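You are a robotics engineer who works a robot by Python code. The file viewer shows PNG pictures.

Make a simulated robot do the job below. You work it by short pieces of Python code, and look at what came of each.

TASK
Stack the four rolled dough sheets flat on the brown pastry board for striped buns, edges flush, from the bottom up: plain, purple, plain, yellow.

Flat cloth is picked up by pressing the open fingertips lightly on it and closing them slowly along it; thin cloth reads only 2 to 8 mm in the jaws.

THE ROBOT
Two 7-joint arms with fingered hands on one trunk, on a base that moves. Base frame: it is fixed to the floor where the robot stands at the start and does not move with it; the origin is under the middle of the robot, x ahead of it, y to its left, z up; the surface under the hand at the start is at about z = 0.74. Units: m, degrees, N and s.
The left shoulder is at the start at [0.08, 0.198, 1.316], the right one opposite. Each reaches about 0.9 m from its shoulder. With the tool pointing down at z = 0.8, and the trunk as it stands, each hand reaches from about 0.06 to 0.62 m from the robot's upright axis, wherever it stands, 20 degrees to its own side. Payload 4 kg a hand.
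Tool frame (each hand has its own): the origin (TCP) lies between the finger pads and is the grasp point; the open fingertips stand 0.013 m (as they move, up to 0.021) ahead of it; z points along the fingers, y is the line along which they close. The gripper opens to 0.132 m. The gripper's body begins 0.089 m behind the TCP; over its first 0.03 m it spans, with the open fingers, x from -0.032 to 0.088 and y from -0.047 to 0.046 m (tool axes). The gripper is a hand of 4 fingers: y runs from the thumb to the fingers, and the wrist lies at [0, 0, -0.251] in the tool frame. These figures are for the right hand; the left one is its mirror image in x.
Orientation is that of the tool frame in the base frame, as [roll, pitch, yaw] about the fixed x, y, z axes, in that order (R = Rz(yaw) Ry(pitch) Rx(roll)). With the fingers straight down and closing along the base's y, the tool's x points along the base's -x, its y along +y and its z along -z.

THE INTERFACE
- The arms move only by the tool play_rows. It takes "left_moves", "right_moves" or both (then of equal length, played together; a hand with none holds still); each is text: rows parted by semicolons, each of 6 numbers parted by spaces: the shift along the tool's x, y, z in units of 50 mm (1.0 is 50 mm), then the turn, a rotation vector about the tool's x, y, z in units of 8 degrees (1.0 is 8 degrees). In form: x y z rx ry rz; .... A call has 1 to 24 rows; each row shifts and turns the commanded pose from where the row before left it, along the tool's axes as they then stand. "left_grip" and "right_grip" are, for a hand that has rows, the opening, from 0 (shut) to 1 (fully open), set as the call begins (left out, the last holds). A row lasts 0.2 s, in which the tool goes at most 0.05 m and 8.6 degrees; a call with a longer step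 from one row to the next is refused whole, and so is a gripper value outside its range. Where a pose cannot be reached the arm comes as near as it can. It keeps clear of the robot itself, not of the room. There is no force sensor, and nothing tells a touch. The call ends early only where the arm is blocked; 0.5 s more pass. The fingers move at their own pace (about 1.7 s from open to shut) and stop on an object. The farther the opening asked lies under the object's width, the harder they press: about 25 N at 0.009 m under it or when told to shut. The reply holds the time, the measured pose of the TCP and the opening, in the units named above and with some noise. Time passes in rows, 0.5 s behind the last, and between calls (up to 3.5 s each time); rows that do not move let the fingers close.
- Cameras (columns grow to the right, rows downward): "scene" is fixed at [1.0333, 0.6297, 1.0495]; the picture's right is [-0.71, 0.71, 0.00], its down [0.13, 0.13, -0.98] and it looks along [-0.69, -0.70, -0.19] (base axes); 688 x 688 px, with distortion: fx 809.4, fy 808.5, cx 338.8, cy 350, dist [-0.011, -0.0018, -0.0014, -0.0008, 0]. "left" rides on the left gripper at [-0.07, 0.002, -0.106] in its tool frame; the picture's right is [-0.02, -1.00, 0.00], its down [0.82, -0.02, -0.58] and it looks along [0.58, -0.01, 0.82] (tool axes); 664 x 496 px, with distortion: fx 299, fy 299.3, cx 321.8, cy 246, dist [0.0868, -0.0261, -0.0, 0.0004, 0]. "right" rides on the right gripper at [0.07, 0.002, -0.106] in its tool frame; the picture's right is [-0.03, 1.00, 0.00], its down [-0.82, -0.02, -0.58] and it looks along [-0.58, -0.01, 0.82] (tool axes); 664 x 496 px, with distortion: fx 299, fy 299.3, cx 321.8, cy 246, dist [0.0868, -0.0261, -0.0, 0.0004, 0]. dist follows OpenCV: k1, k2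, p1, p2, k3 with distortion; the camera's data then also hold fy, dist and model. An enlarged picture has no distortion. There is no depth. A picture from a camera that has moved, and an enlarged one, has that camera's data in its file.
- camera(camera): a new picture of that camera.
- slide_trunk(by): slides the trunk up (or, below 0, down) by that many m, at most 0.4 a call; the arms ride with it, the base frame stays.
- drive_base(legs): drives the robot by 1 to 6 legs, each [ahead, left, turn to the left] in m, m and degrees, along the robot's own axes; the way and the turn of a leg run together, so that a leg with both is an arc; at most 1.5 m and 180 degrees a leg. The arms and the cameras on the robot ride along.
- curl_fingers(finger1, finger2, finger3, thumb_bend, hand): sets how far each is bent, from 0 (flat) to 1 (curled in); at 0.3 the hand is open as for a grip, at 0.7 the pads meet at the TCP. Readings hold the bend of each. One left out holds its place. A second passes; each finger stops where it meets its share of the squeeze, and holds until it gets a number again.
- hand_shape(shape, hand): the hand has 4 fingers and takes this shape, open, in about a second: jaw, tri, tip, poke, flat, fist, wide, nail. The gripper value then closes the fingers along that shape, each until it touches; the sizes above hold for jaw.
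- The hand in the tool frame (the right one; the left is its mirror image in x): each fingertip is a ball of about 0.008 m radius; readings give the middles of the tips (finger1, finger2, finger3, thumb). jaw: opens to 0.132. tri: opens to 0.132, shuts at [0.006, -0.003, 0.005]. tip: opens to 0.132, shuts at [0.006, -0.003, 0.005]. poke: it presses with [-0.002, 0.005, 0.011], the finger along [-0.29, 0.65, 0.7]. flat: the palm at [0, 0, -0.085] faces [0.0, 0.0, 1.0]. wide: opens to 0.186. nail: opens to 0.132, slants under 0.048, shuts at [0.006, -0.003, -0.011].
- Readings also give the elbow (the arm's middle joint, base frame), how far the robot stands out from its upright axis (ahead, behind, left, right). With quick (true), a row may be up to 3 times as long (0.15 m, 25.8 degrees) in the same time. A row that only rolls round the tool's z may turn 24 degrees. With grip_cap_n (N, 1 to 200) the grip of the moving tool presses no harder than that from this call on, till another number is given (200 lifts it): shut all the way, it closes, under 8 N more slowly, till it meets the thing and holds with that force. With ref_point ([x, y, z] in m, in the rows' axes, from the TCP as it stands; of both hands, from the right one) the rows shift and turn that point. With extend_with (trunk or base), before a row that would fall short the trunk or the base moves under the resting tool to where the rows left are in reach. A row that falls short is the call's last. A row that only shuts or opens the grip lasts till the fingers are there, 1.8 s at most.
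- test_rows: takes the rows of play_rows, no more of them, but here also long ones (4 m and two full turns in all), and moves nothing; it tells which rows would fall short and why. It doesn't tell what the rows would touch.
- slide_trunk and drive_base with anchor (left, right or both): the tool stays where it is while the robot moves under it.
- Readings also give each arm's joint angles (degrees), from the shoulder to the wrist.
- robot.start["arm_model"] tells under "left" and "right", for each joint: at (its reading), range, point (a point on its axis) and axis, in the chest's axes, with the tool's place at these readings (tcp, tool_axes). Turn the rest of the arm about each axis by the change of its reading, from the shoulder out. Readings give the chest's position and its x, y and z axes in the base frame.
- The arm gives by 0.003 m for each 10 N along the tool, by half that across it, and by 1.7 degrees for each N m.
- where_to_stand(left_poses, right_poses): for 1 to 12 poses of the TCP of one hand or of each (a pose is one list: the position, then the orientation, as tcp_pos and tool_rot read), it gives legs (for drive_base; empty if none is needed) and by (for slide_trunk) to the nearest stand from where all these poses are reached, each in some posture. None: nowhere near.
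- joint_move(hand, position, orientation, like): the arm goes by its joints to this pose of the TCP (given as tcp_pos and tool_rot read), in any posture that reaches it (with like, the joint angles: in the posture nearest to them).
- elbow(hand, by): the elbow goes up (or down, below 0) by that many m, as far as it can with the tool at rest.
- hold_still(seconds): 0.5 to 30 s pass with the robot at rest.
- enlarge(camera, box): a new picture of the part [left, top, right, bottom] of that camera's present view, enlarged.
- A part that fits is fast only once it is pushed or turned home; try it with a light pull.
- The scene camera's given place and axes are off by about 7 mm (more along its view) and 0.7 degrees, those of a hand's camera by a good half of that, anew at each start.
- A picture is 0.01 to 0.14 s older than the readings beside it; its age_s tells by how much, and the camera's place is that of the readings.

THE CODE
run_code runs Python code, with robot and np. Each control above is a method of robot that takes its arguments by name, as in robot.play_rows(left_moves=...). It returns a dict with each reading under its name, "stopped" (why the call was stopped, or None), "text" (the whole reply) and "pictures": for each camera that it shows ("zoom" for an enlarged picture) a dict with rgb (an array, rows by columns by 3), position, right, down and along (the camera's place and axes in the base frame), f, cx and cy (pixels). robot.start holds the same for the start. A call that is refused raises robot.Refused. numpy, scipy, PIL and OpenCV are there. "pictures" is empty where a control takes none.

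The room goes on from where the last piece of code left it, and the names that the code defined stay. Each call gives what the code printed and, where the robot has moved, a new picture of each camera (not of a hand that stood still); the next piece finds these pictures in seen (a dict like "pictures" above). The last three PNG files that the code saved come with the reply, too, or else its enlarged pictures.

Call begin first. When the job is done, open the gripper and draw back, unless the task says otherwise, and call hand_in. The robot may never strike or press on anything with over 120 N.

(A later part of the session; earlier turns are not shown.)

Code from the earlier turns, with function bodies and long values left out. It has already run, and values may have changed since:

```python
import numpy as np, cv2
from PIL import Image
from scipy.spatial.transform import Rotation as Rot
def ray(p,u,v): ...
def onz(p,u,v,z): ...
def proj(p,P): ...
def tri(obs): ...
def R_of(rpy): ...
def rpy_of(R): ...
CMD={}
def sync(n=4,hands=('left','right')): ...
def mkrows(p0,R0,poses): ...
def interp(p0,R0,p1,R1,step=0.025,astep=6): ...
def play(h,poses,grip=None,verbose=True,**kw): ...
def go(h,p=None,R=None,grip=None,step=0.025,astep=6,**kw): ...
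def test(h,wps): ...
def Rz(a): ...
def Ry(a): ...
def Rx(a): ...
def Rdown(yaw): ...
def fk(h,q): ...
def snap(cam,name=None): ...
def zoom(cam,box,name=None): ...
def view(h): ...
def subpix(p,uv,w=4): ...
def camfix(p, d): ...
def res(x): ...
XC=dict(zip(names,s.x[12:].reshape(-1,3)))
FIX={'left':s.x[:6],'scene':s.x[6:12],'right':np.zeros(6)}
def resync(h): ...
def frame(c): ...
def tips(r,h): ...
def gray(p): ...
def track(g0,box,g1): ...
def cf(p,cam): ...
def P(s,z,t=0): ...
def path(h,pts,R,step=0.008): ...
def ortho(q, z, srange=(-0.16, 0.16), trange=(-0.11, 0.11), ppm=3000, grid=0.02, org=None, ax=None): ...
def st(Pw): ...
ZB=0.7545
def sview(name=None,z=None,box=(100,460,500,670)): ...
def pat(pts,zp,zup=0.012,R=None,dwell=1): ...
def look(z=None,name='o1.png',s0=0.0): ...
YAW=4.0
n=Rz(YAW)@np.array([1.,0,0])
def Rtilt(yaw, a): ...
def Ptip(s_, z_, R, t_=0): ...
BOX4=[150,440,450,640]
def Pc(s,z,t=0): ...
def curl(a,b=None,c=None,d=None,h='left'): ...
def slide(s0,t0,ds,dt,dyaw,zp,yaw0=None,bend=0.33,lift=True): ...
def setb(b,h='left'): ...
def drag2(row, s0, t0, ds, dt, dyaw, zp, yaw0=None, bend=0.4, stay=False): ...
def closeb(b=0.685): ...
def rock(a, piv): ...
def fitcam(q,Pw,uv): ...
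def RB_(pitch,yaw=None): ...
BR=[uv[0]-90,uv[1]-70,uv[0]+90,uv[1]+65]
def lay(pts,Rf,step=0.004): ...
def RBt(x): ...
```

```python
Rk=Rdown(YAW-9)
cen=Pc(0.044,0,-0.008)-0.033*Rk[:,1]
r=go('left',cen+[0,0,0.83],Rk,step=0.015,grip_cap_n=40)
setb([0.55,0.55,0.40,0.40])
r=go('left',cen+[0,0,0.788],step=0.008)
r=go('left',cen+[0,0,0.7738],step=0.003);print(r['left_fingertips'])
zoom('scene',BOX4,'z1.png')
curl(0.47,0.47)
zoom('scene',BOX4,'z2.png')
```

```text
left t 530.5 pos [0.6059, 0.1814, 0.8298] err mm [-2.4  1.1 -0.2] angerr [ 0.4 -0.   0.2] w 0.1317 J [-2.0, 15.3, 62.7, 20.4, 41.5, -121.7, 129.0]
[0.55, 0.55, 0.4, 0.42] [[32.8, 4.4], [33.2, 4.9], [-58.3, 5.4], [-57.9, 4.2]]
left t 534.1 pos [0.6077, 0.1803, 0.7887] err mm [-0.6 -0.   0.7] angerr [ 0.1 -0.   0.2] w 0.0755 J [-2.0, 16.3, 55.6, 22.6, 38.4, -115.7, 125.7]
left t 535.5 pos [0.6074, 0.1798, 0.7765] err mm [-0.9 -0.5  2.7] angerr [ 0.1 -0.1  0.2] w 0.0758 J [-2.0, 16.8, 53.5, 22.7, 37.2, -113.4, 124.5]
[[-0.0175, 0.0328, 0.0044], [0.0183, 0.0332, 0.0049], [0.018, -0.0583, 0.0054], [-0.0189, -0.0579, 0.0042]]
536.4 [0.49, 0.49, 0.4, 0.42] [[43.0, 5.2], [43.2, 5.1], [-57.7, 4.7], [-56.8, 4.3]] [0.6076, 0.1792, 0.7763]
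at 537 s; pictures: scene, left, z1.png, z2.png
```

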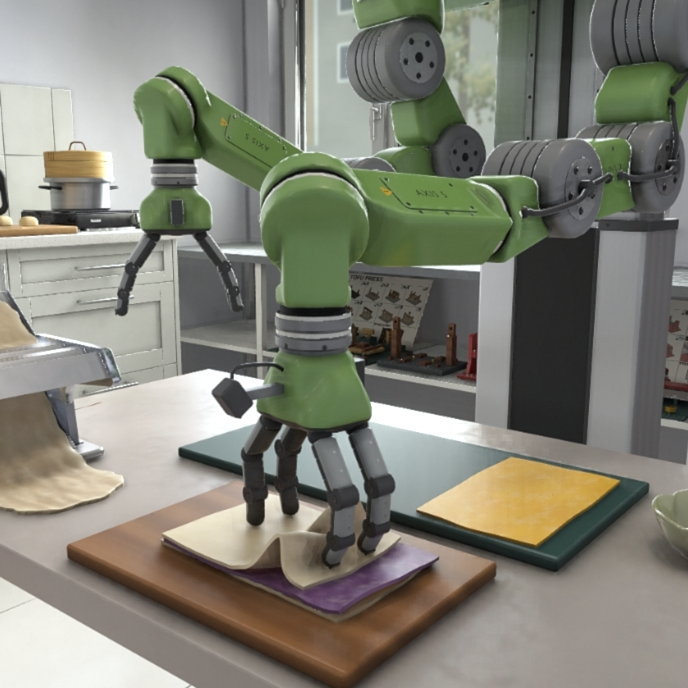

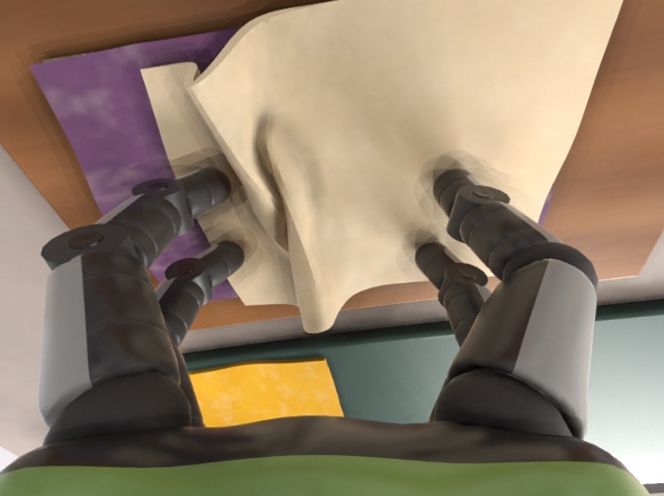

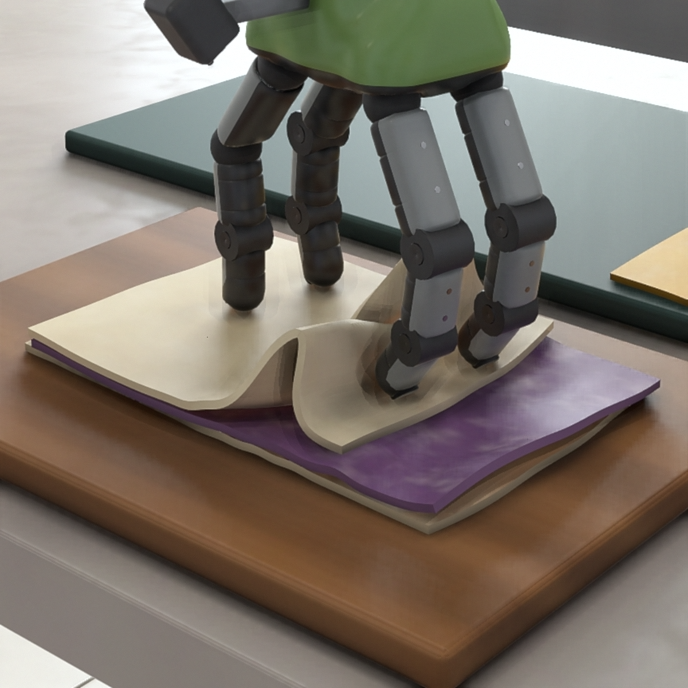

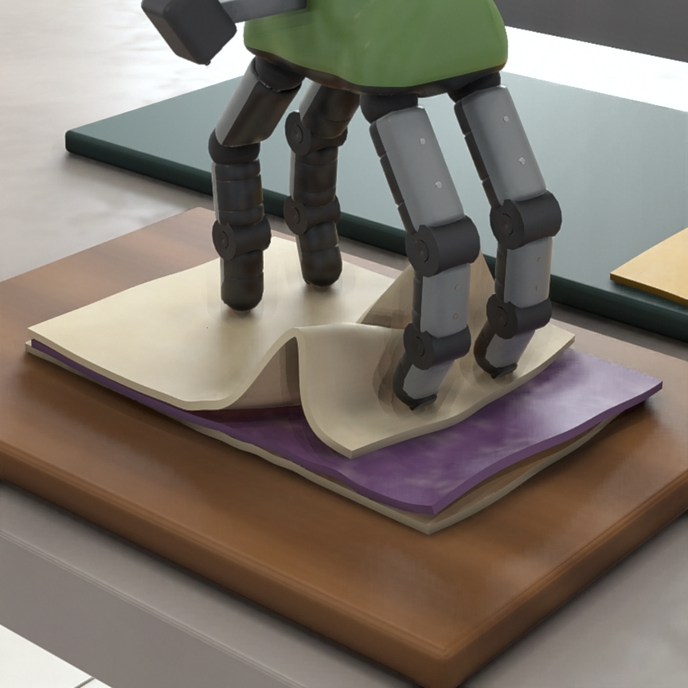

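```python
curl(0.40,0.40)
zoom('scene',BOX4,'z1.png')
curl(0.33,0.33)
zoom('scene',BOX4,'z2.png')
```

```text
537.4 [0.41, 0.41, 0.4, 0.41] [[55.6, 6.1], [56.4, 5.6], [-57.7, 4.7], [-57.8, 5.3]] [0.6076, 0.1793, 0.7764]
538.7 [0.34, 0.33, 0.4, 0.38] [[67.5, 4.7], [69.5, 5.4], [-57.7, 4.7], [-57.8, 5.3]] [0.6076, 0.1795, 0.7761]
at 539 s; pictures: scene, left, z1.png, z2.png
```

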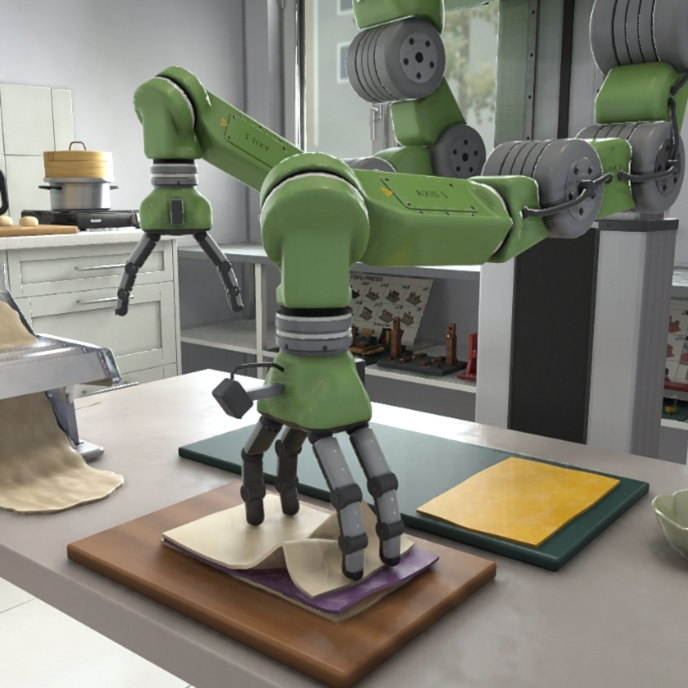

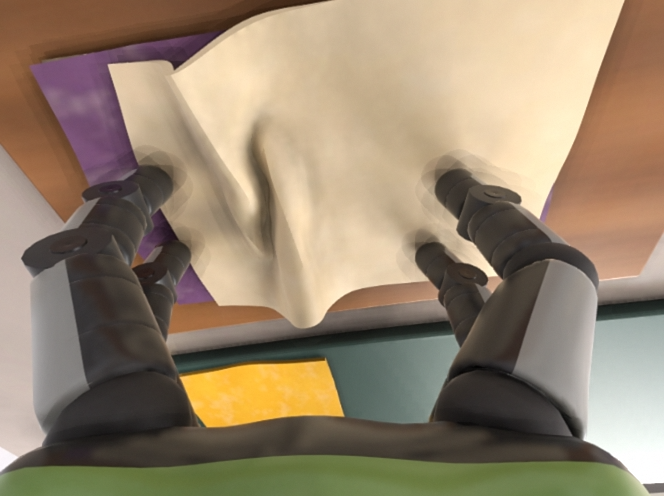

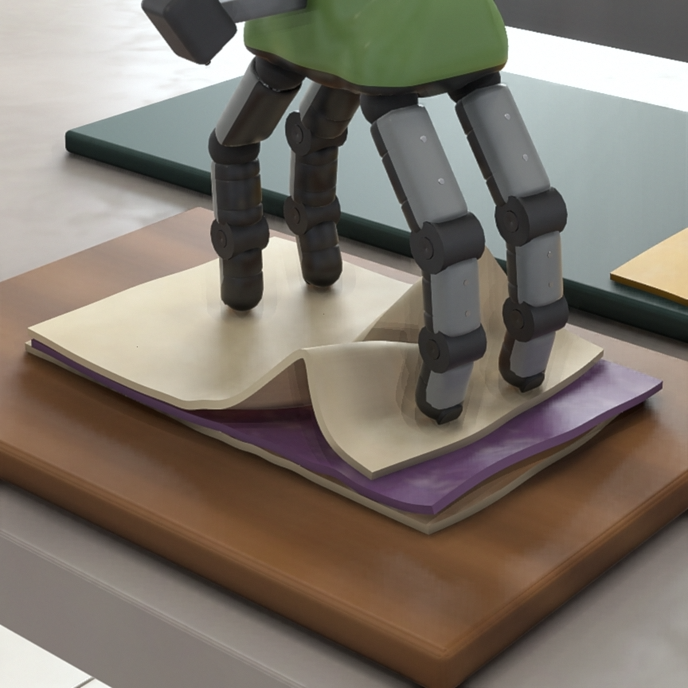

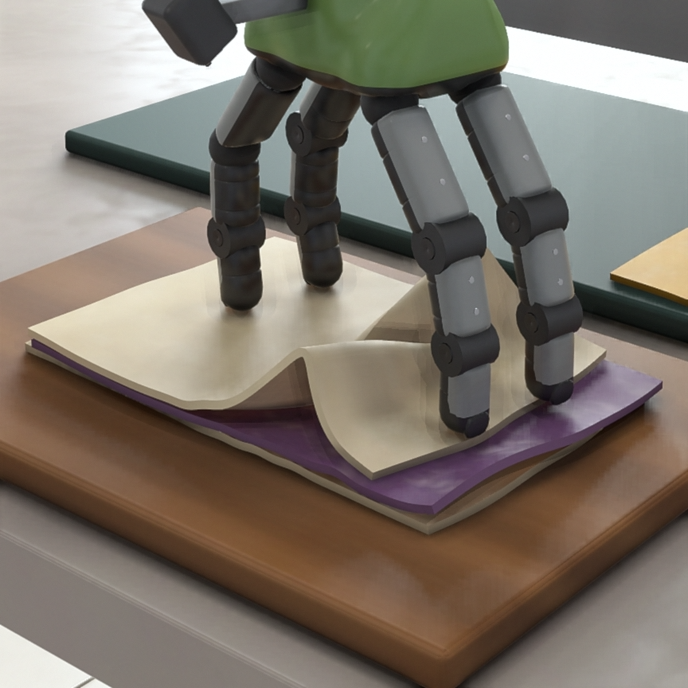

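```python
r=go('left',CMD['left'][0]+[0,0,0.045],step=0.006)
zl=look(z=ZB+0.009)
b=sview('o2.png',z=ZB+0.009,box=(90,460,490,670))
zoom('scene',BOX4,'z1.png')
```

```text
left t 540.7 pos [0.6077, 0.179, 0.819] err mm [-0.6 -1.3  0.2] angerr [ 0.1 -0.1  0.2] w 0.1114 J [-2.0, 15.8, 61.1, 19.6, 40.0, -118.7, 127.4]
left t 541.7 pos [0.6249, 0.1695, 0.8659] err mm [-2.3 -0.7  0.9] angerr [ 0.1 -0.1  0.3] w 0.1302 J [-3.0, 23.1, 63.0, 12.8, 42.3, -122.6, 139.7]
at 542 s; pictures: scene, left, o1.png, o2.png, z1.png
```

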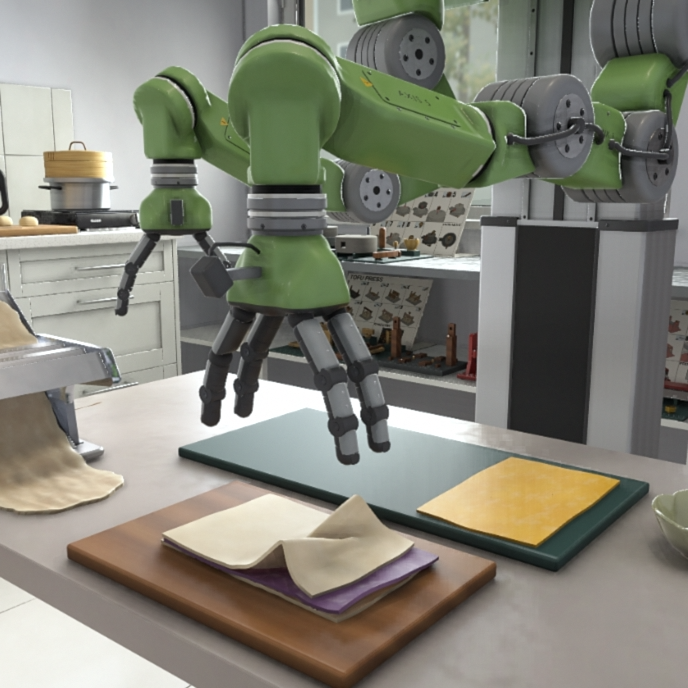

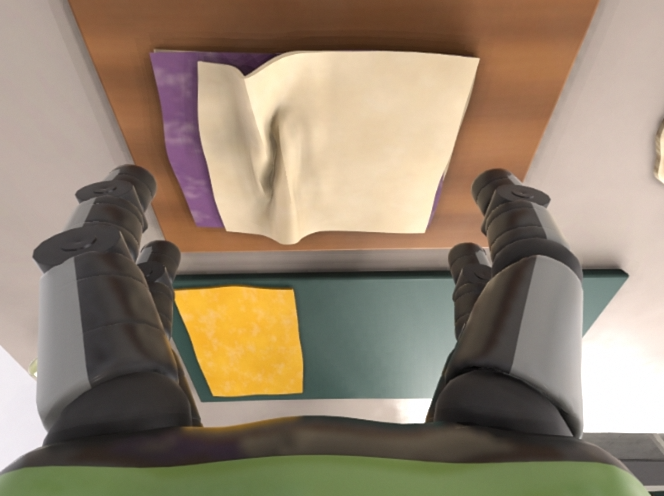

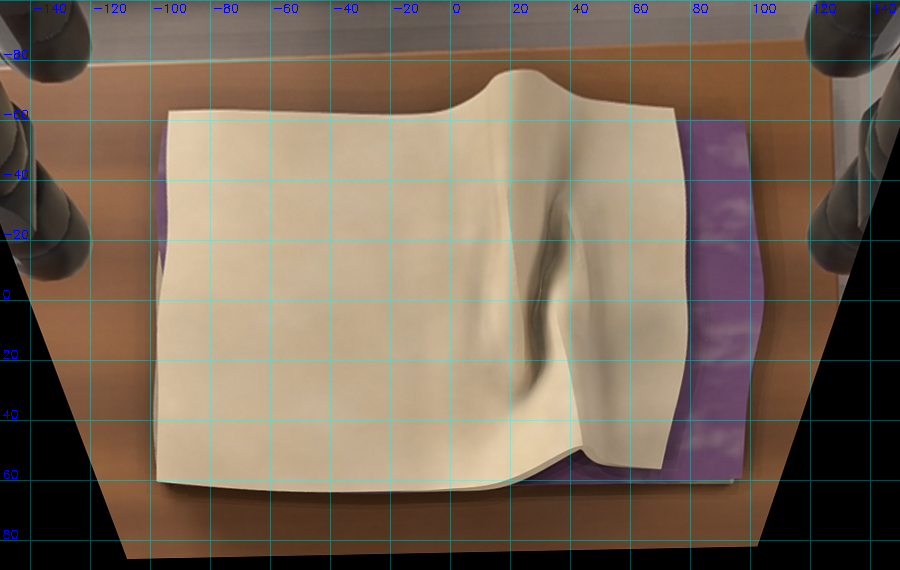

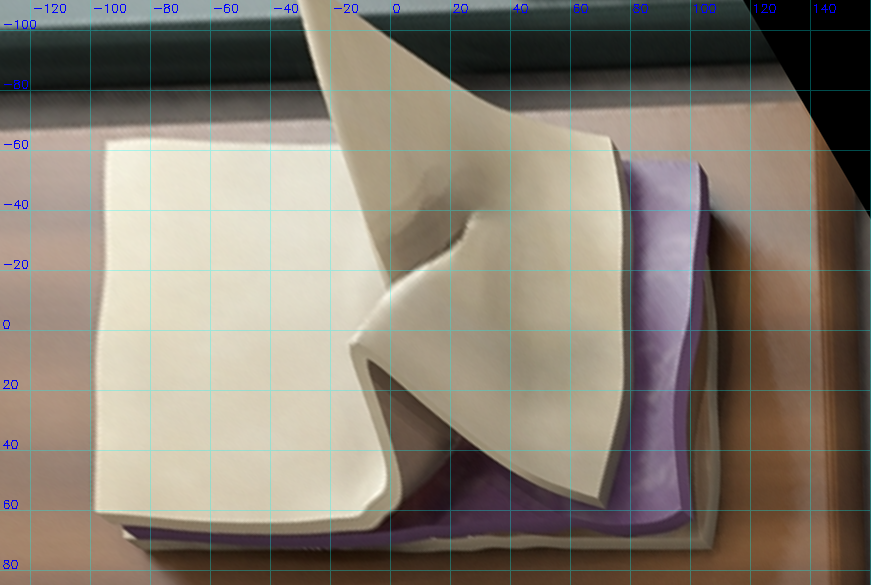

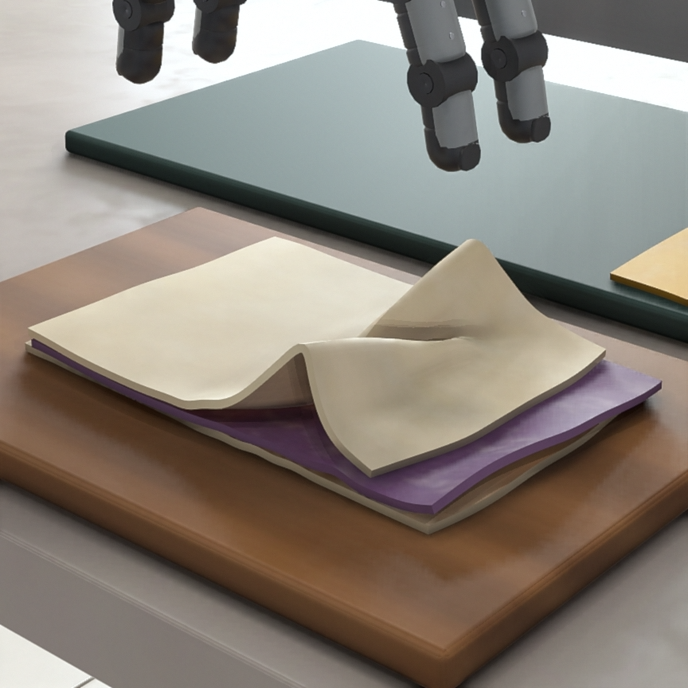

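```python
Rk=Rdown(YAW-6)
cen=Pc(0.060,0,-0.004)-0.041*Rk[:,1]
r=go('left',cen+[0,0,0.82],Rk,step=0.015,grip_cap_n=40)
setb([0.50,0.50,0.40,0.40])
r=go('left',cen+[0,0,0.786],step=0.008)
r=go('left',cen+[0,0,0.7727],step=0.003);print(r['left_fingertips'])
curl(0.43,0.43)
zoom('scene',BOX4,'z1.png')
curl(0.36,0.36)
zoom('scene',BOX4,'z2.png')
```

```text
left t 543.3 pos [0.6099, 0.1863, 0.8181] err mm [-2.7 -2.2 -1.9] angerr [0.1 0.1 0.3] w 0.1302 J [-1.2, 17.2, 60.7, 18.7, 40.2, -119.0, 129.8]
[0.5, 0.5, 0.4, 0.42] [[40.9, 4.5], [40.7, 6.1], [-58.3, 4.5], [-58.0, 4.2]]
left t 546.9 pos [0.6129, 0.1869, 0.7869] err mm [ 0.3 -1.6  0.9] angerr [0.1 0.2 0.3] w 0.0844 J [-1.1, 18.5, 55.0, 19.1, 37.2, -113.4, 126.7]
left t 548.2 pos [0.6121, 0.1892, 0.7759] err mm [-0.5  0.7  3.2] angerr [ 0.3 -0.1  0.3] w 0.0835 J [-1.0, 18.3, 53.7, 19.5, 36.1, -111.4, 125.5]
[[-0.0171, 0.0409, 0.0045], [0.0179, 0.0411, 0.0051], [0.0185, -0.0583, 0.0045], [-0.0192, -0.058, 0.0042]]
549.0 [0.44, 0.45, 0.4, 0.42] [[50.6, 5.9], [49.2, 5.4], [-58.3, 4.5], [-58.0, 4.2]] [0.6122, 0.1887, 0.7758]
550.2 [0.37, 0.37, 0.4, 0.39] [[62.9, 5.4], [61.1, 6.1], [-58.3, 4.5], [-58.0, 4.2]] [0.6122, 0.1887, 0.7757]
at 550 s; pictures: scene, left, z1.png, z2.png
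```

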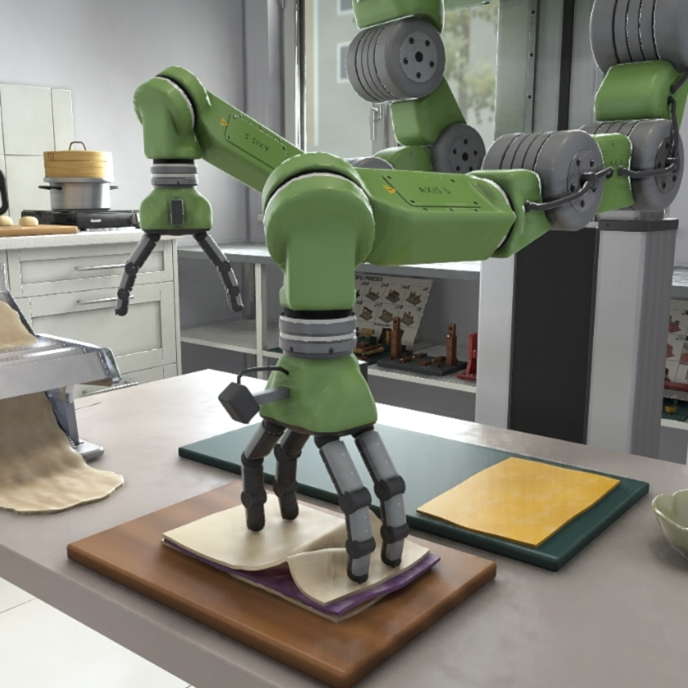

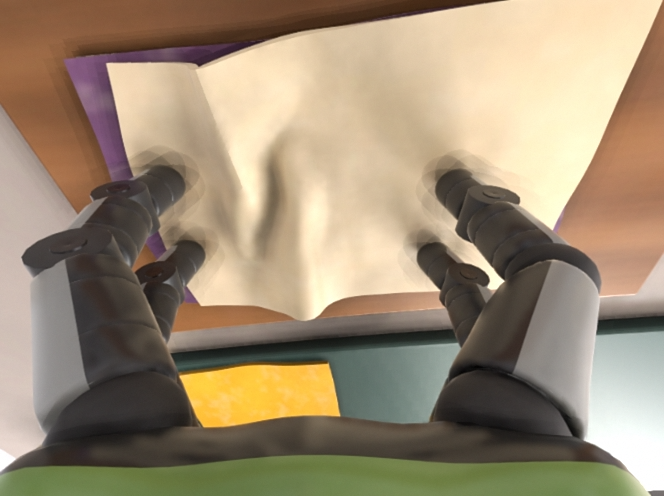

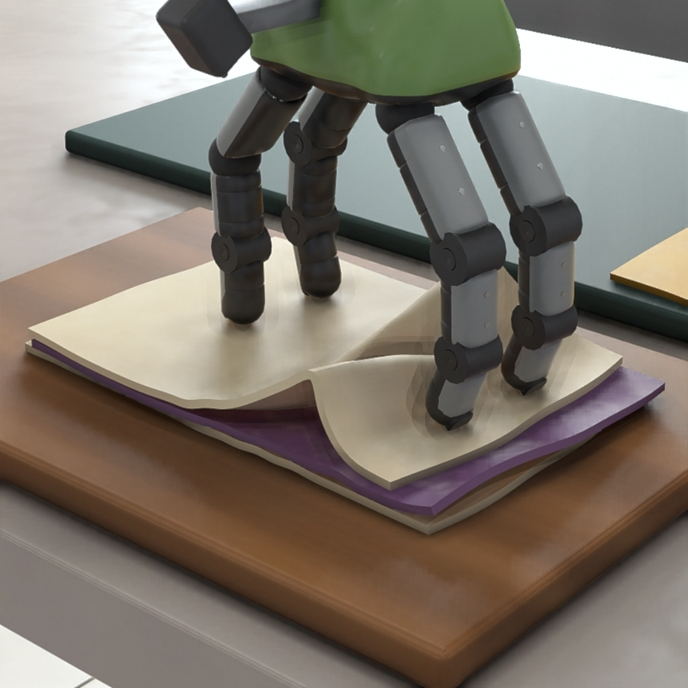

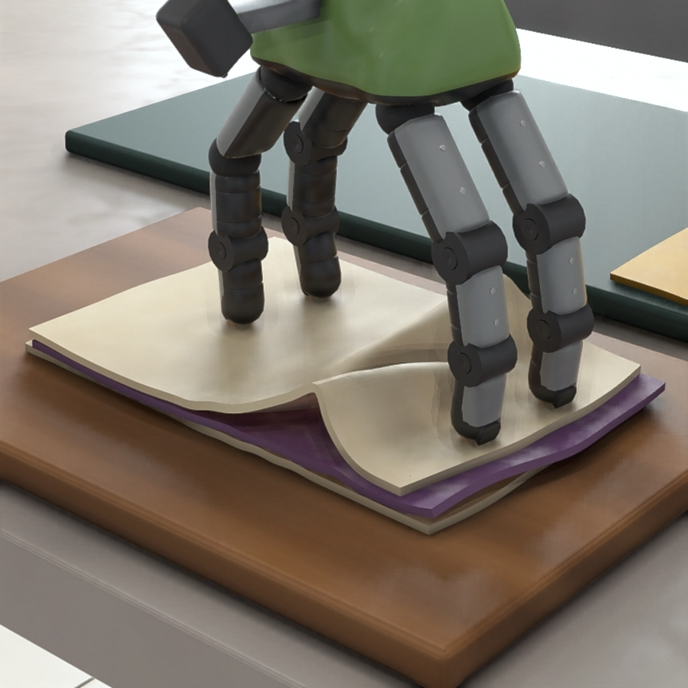

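```python
r=go('left',CMD['left'][0]+[0,0,0.045],step=0.006)
zl=look(z=ZB+0.009)
b=sview('o2.png',z=ZB+0.009,box=(90,460,490,670))
```

```text
left t 552.2 pos [0.6112, 0.1879, 0.8184] err mm [-1.4 -0.6  0.7] angerr [0.1 0.1 0.3] w 0.1067 J [-1.1, 17.5, 61.3, 16.5, 39.2, -117.1, 128.6]
left t 553.3 pos [0.6267, 0.1704, 0.8687] err mm [-0.5  0.2  3.7] angerr [0.2 0.1 0.1] w 0.1313 J [-3.0, 23.9, 61.9, 14.5, 43.6, -124.8, 140.8]
at 553 s; pictures: scene, left, o1.png, o2.png
```

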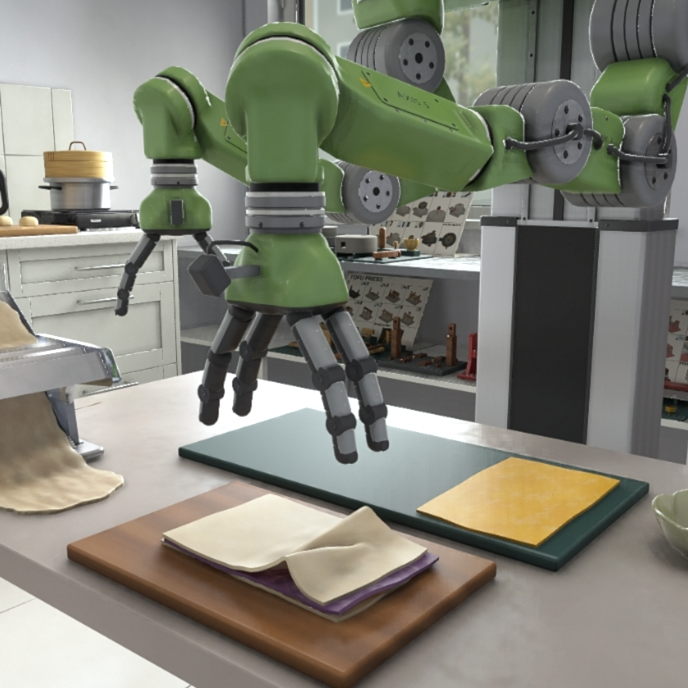

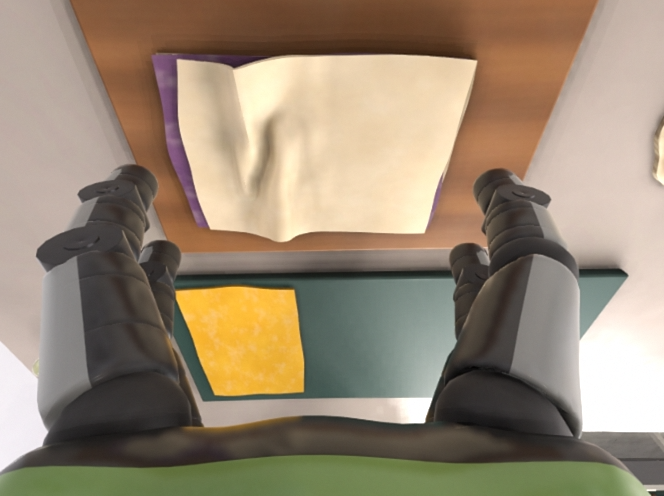

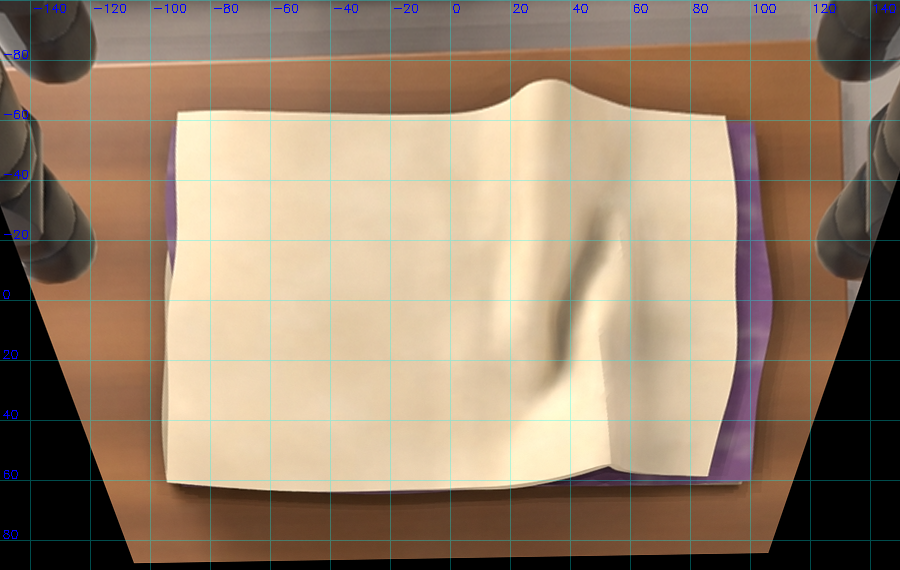

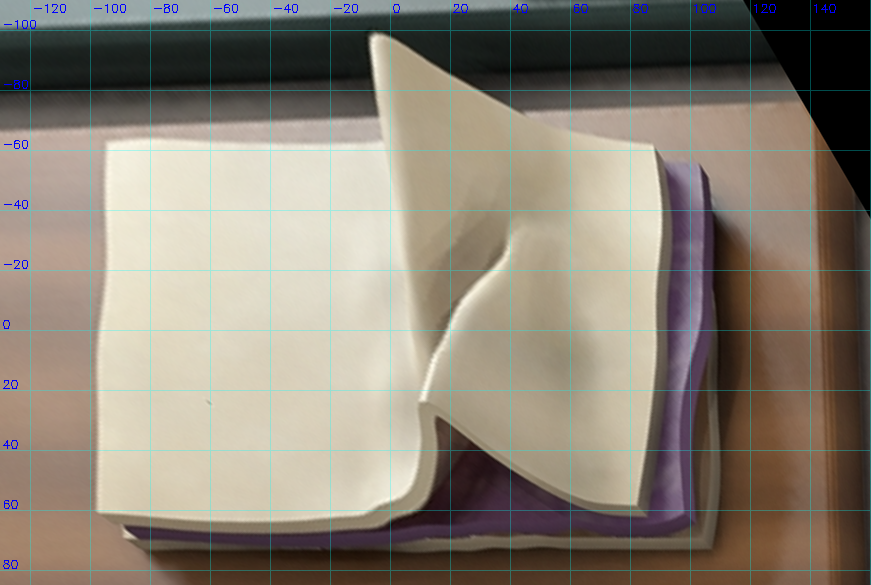

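```python
go('left',Pc(0.03,0.82,-0.035),Rdown(YAW),step=0.02,verbose=False)
closeb(0.695)
pat([(0.028,-0.036),(0.047,0.036)],0.7755,zup=0.026)
pat([(0.042,0.0)],0.7745,zup=0.022)
zl=look(z=ZB+0.009)
b=sview('o2.png',z=ZB+0.009,box=(90,460,490,670))
zoom('scene',BOX4,'z1.png')
```

```text
[0.69, 0.69, 0.69, 0.7] [[9.6, 4.7], [9.6, 6.1], [-10.0, 5.1], [-9.8, 6.1]]
left t 562.8 pos [0.6535, 0.2168, 0.8015] err mm [-1.4 -2.5  0. ] angerr [ 0.2  0.1 -0. ] w 0.0037 J [2.0, 34.2, 42.5, 13.8, 35.5, -110.2, 127.7]
left t 565.5 pos [0.618, 0.2123, 0.7985] err mm [-1.3  0.5  2. ] angerr [0.2 0.  0.1] w 0.0037 J [1.4, 20.3, 55.7, 17.4, 37.5, -114.2, 130.3]
left t 566.9 pos [0.6255, 0.1699, 0.8646] err mm [-1.7 -0.3 -0.4] angerr [0.3 0.1 0.1] w 0.1178 J [-3.1, 23.7, 62.2, 14.1, 43.3, -124.4, 140.6]
at 567 s; pictures: scene, left, o1.png, o2.png, z1.png
```

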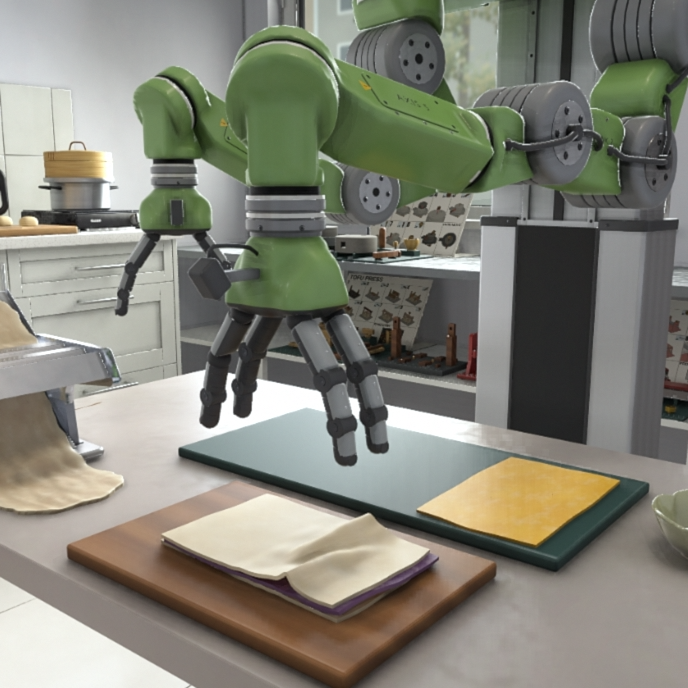

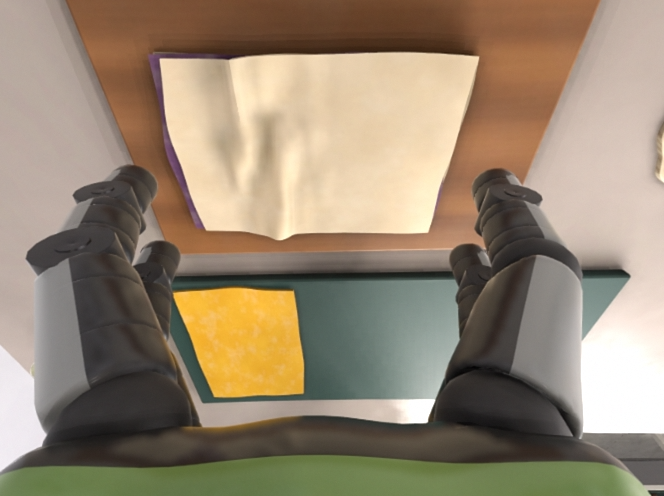

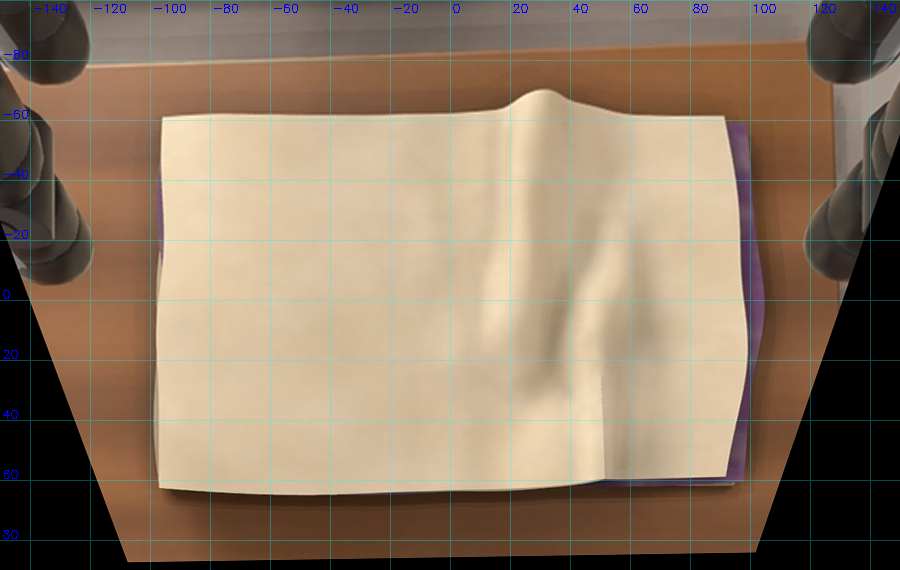

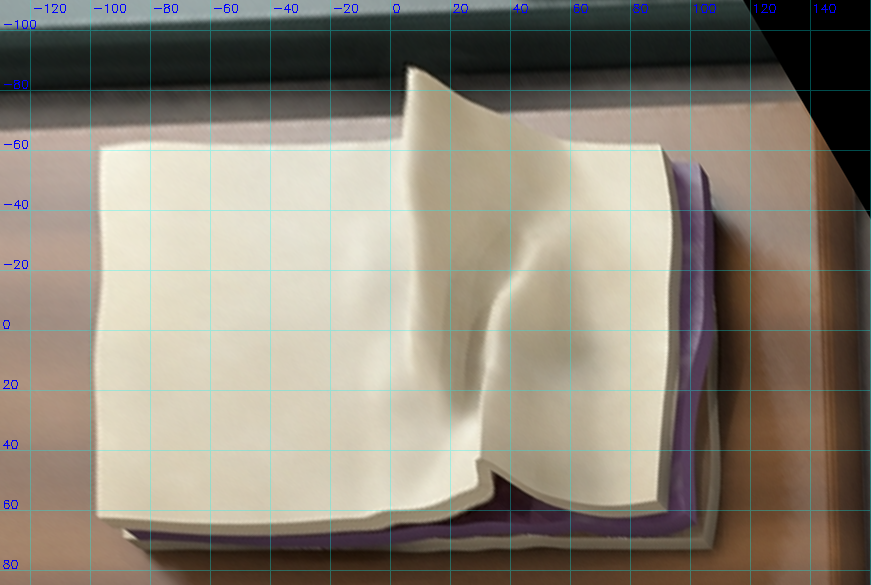

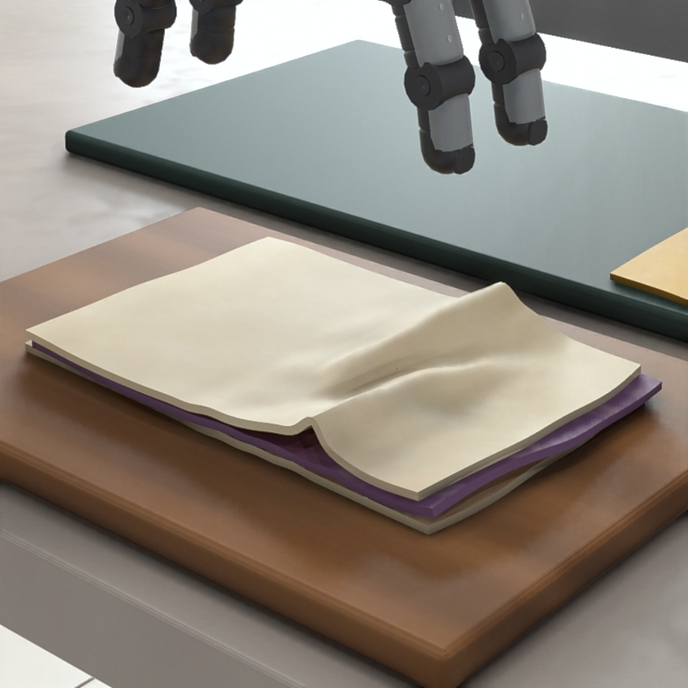

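```python
go('left',Pc(0.018,0.81,-0.04),Rdown(YAW),step=0.02,verbose=False)
closeb(0.695)
pat([(0.0185,-0.038),(0.0165,-0.024),(0.013,-0.002),(0.040,0.014),(0.040,0.040),(0.040,0.028),(0.046,-0.008)],0.7742,zup=0.016)
zl=look(z=ZB+0.009)
b=sview('o2.png',z=ZB+0.009,box=(90,460,490,670))
zoom('scene',BOX4,'z1.png')
```

```text
[0.69, 0.69, 0.69, 0.68] [[10.5, 5.3], [10.0, 5.2], [-9.8, 5.0], [-10.2, 5.5]]
left t 585.2 pos [0.6099, 0.2154, 0.7888] err mm [-1.1  0.2 -1.4] angerr [0.2 0.1 0.1] w 0.0044 J [1.9, 17.6, 54.8, 21.8, 38.3, -115.6, 130.6]
left t 586.6 pos [0.6255, 0.1677, 0.865] err mm [-1.7 -2.5  0. ] angerr [0.2 0.1 0.1] w 0.1168 J [-3.2, 23.6, 61.5, 14.1, 42.6, -123.2, 140.0]
at 587 s; pictures: scene, o1.png, o2.png, z1.png
```

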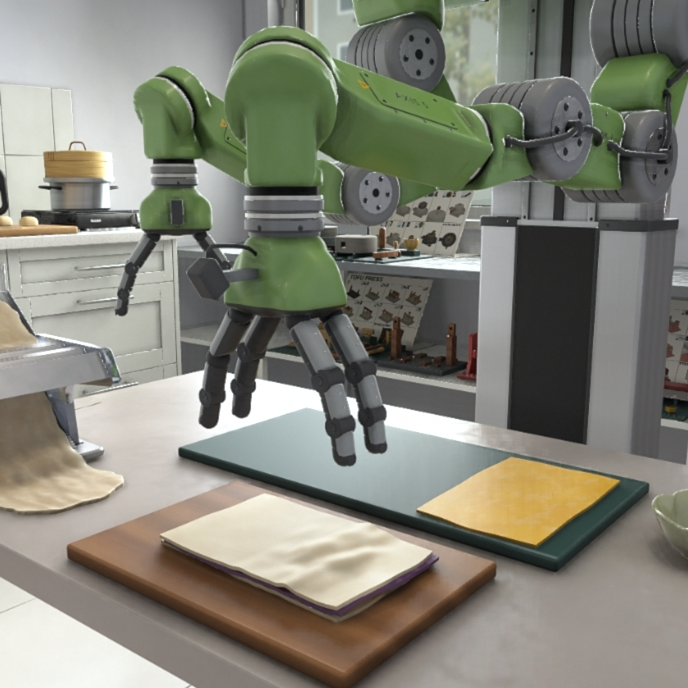

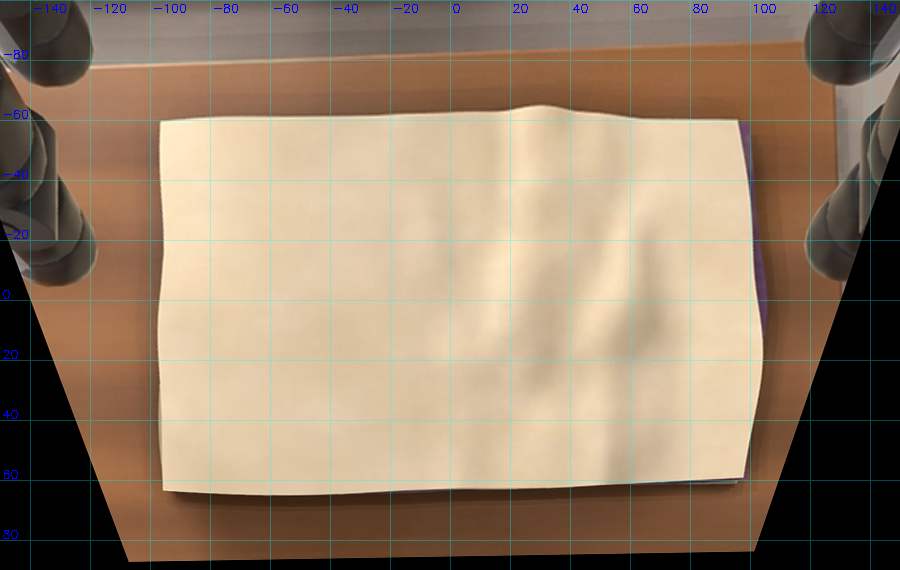

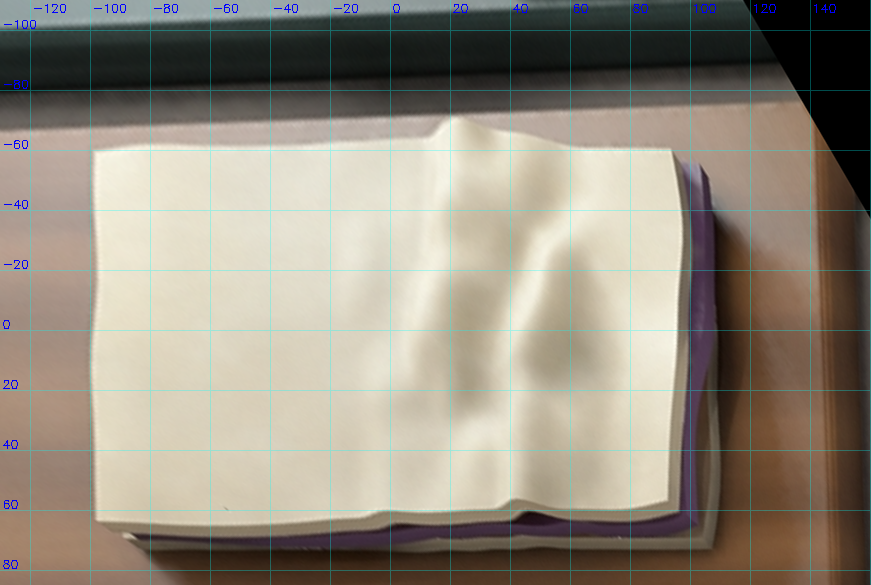

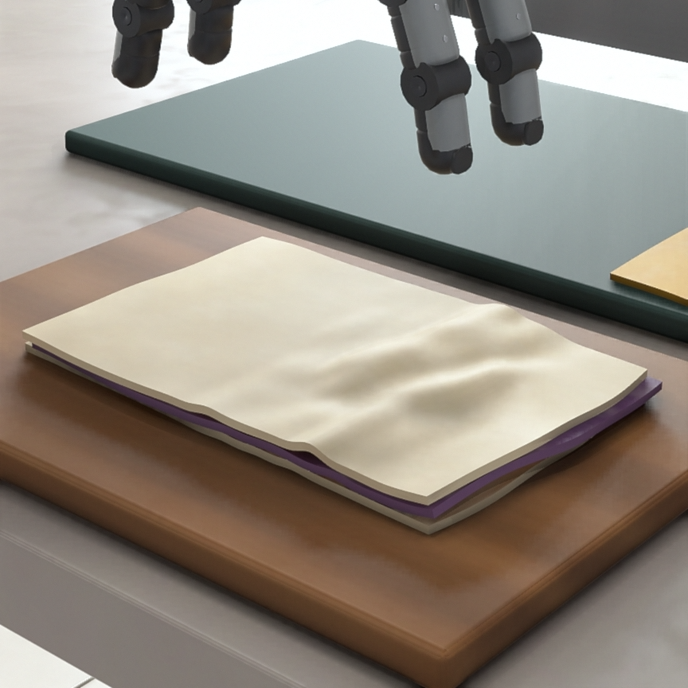

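```python
go('left',Pc(0.04,0.81,0.0),Rdown(YAW),step=0.02,verbose=False)
closeb(0.695)
pat([(0.046,0.018),(0.050,0.004),(0.021,-0.041)],0.7740,zup=0.012)
go('left',Pc(0.02,0.86,0.0),step=0.02,verbose=False)
b=sview('o2.png',z=ZB+0.009,box=(90,460,490,670))
r=robot.slide_trunk(by=0.065,anchor='left');print(r['chest position'],r['left_joint angles'],r['right_tcp_pos'])
resync('left')
cY={k[1:]:v for k,v in XC.items() if k[0]=='Y'}
F,N,u,L,ang=frame(cY); vv=np.array([-u[1],u[0],0]);print(F,N,ang)
PK=F-u*0.056
go('left',[0.53,0.22,0.86],Rdown(-40))
go('left',[PK[0],PK[1],0.83],Rdown(ang-90),grip_cap_n=60)
setb([0.48]*4)
r=go('left',[PK[0],PK[1],0.80],step=0.012)
zl=cf(snap('left'),'left')
Image.fromarray(ortho(zl,0.7555,srange=(-0.15,0.08),trange=(-0.08,0.08),org=r['left_tcp_pos'],ax=(u,-vv),grid=0.01)).save('o1.png')
print(r['left_tool_rot'],ang)
```

```text
[0.69, 0.69, 0.69, 0.69] [[10.0, 5.2], [10.2, 4.3], [-10.1, 5.7], [-10.3, 5.0]]
left t 597.0 pos [0.5778, 0.1873, 0.7866] err mm [-2.1 -0.7  0.6] angerr [ 0.1  0.1 -0. ] w 0.0047 J [-1.2, 6.4, 65.1, 23.4, 38.9, -116.6, 134.2]
[0.0021, 0.0007, 1.2946] [-1.0, 20.7, 55.5, 16.9, 37.5, -114.1, 132.7] [0.4298, -0.2686, 0.9644]
[0.4753 0.2425 0.7496] [0.2817 0.222  0.7497] 6.043964857718486
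left t 602.7 pos [0.5311, 0.2178, 0.8618] err mm [ 1.1 -2.2  1.8] angerr [-0.3 -0.   0.1] w 0.0047 J [2.7, -8.8, 74.9, 34.4, 44.2, -125.0, 91.4]
left t 604.8 pos [0.4194, 0.2365, 0.8304] err mm [-0.2 -0.1  0.4] angerr [ 0.1  0.  -0. ] w 0.0048 J [6.4, -36.9, 76.5, 62.6, 45.4, -127.8, 45.1]
[0.49, 0.49, 0.49, 0.48] [[42.9, 5.3], [43.0, 5.8], [-43.0, 5.7], [-44.3, 5.2]]
left t 607.8 pos [0.4178, 0.2345, 0.7988] err mm [-1.8 -2.1 -1.2] angerr [0.1 0.1 0.1] w 0.0725 J [6.2, -35.2, 71.4, 62.2, 41.7, -121.7, 41.7]
[-179.9, -0.1, 96.1] 6.043964857718486
at 608 s; pictures: scene, right, left, o2.png, o1.png
```

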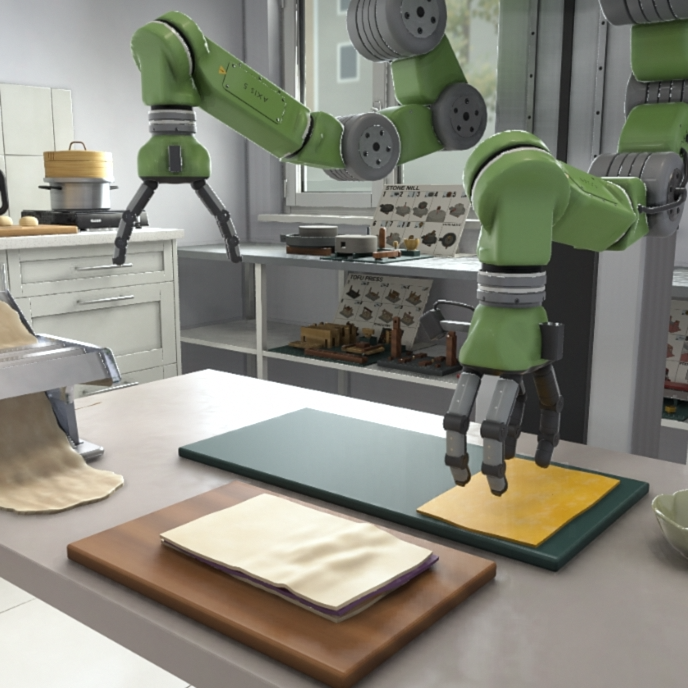

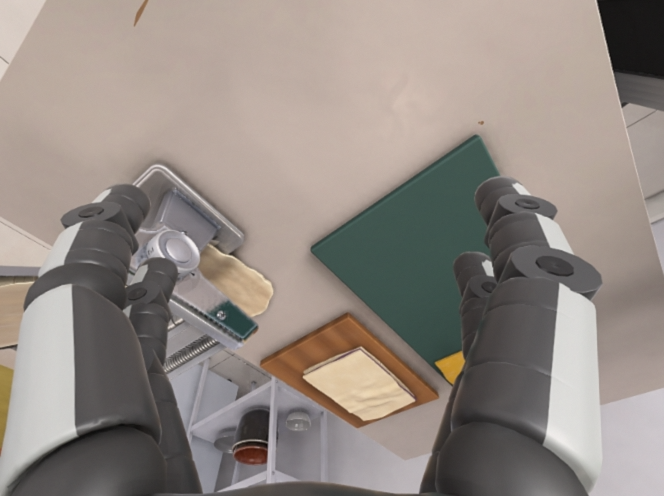

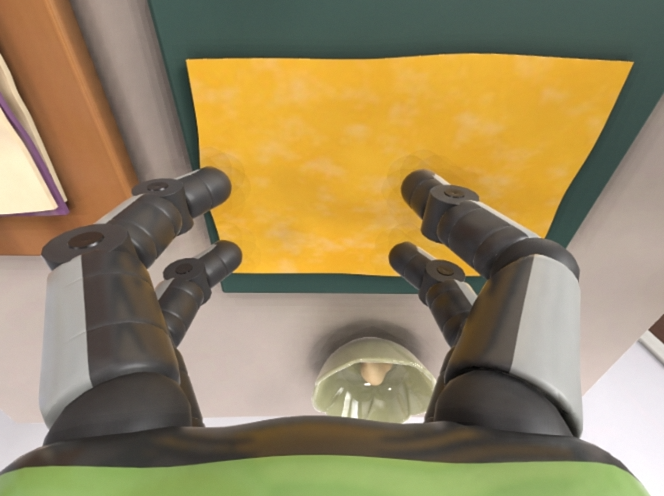

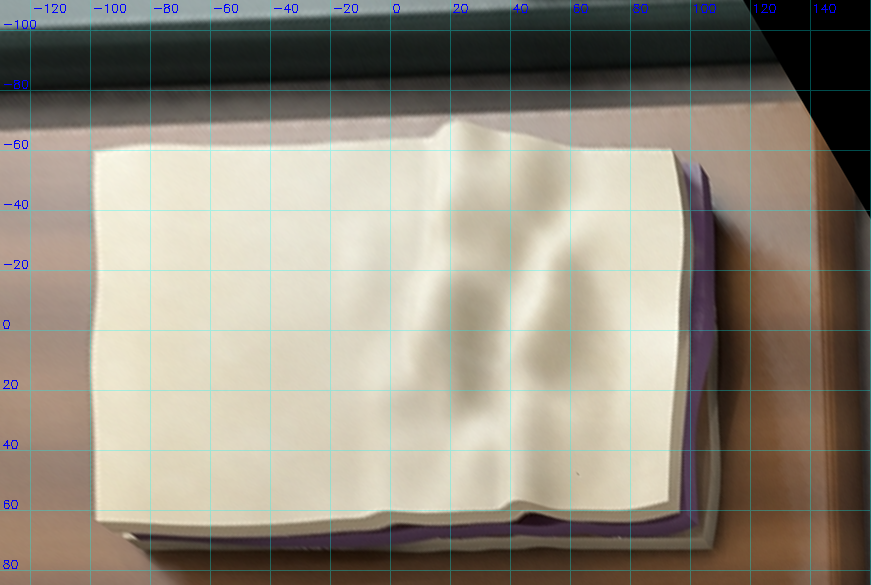

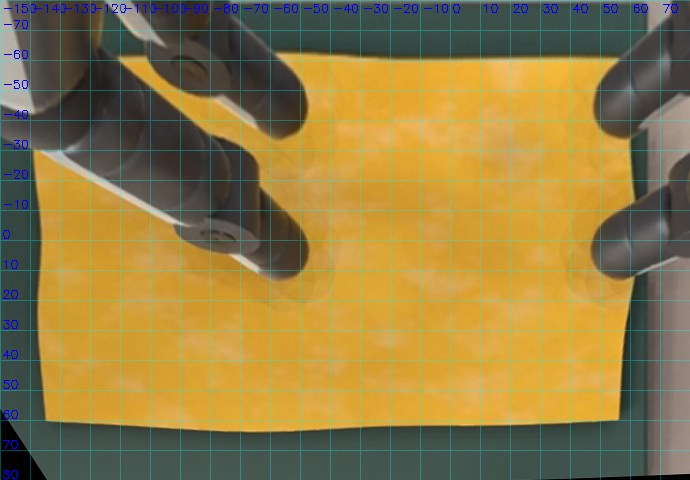

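```python
r=robot.elbow(hand='left',by=-0.03);print(r['left_joint angles'],r['chest position'],r['left_tcp_pos'])
resync('left')
p=np.array([0.4178,0.2345,0])+u*0.0005
Rk=Rdown(ang-90)@Ry(-0.6)
r=go('left',[p[0],p[1],0.785],Rk,step=0.008)
r=go('left',[p[0],p[1],0.775],step=0.008)
r=go('left',[p[0],p[1],0.7660],step=0.003);print(r['left_fingertips'])
BOXP=[405,400,635,560]
curl(0.54,0.54,0.54,0.54)
zoom('scene',BOXP,'z1.png')
```

```text
[6.2, -28.5, 58.0, 74.3, 47.0, -130.3, 47.1] [0.0031, 0.0, 1.2891] [0.4199, 0.2354, 0.7988]
left t 610.0 pos [0.4173, 0.2351, 0.7853] err mm [-1.   0.5  0.3] angerr [ 0.  -0.1  0.1] w 0.0726 J [6.9, -28.2, 56.6, 72.5, 45.1, -125.8, 43.7]
left t 610.9 pos [0.4187, 0.233, 0.7749] err mm [ 0.4 -1.6 -0.1] angerr [-0.3 -0.   0.1] w 0.0726 J [6.7, -27.7, 55.3, 71.1, 42.9, -122.1, 41.6]
left t 611.9 pos [0.4181, 0.2346, 0.7676] err mm [-0.2  0.   1.6] angerr [ 0.  -0.2  0.1] w 0.0725 J [6.9, -27.3, 54.2, 70.8, 41.9, -120.6, 40.6]
[[-0.0179, 0.0436, 0.0046], [0.0175, 0.0439, 0.0051], [0.0181, -0.0443, 0.0052], [-0.0188, -0.0443, 0.0052]]
612.8 [0.53, 0.51, 0.5, 0.54] [[36.1, 5.0], [38.9, 4.5], [-40.3, 5.1], [-35.0, 5.0]] [0.4185, 0.2348, 0.7678]
at 613 s; pictures: scene, left, z1.png
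```

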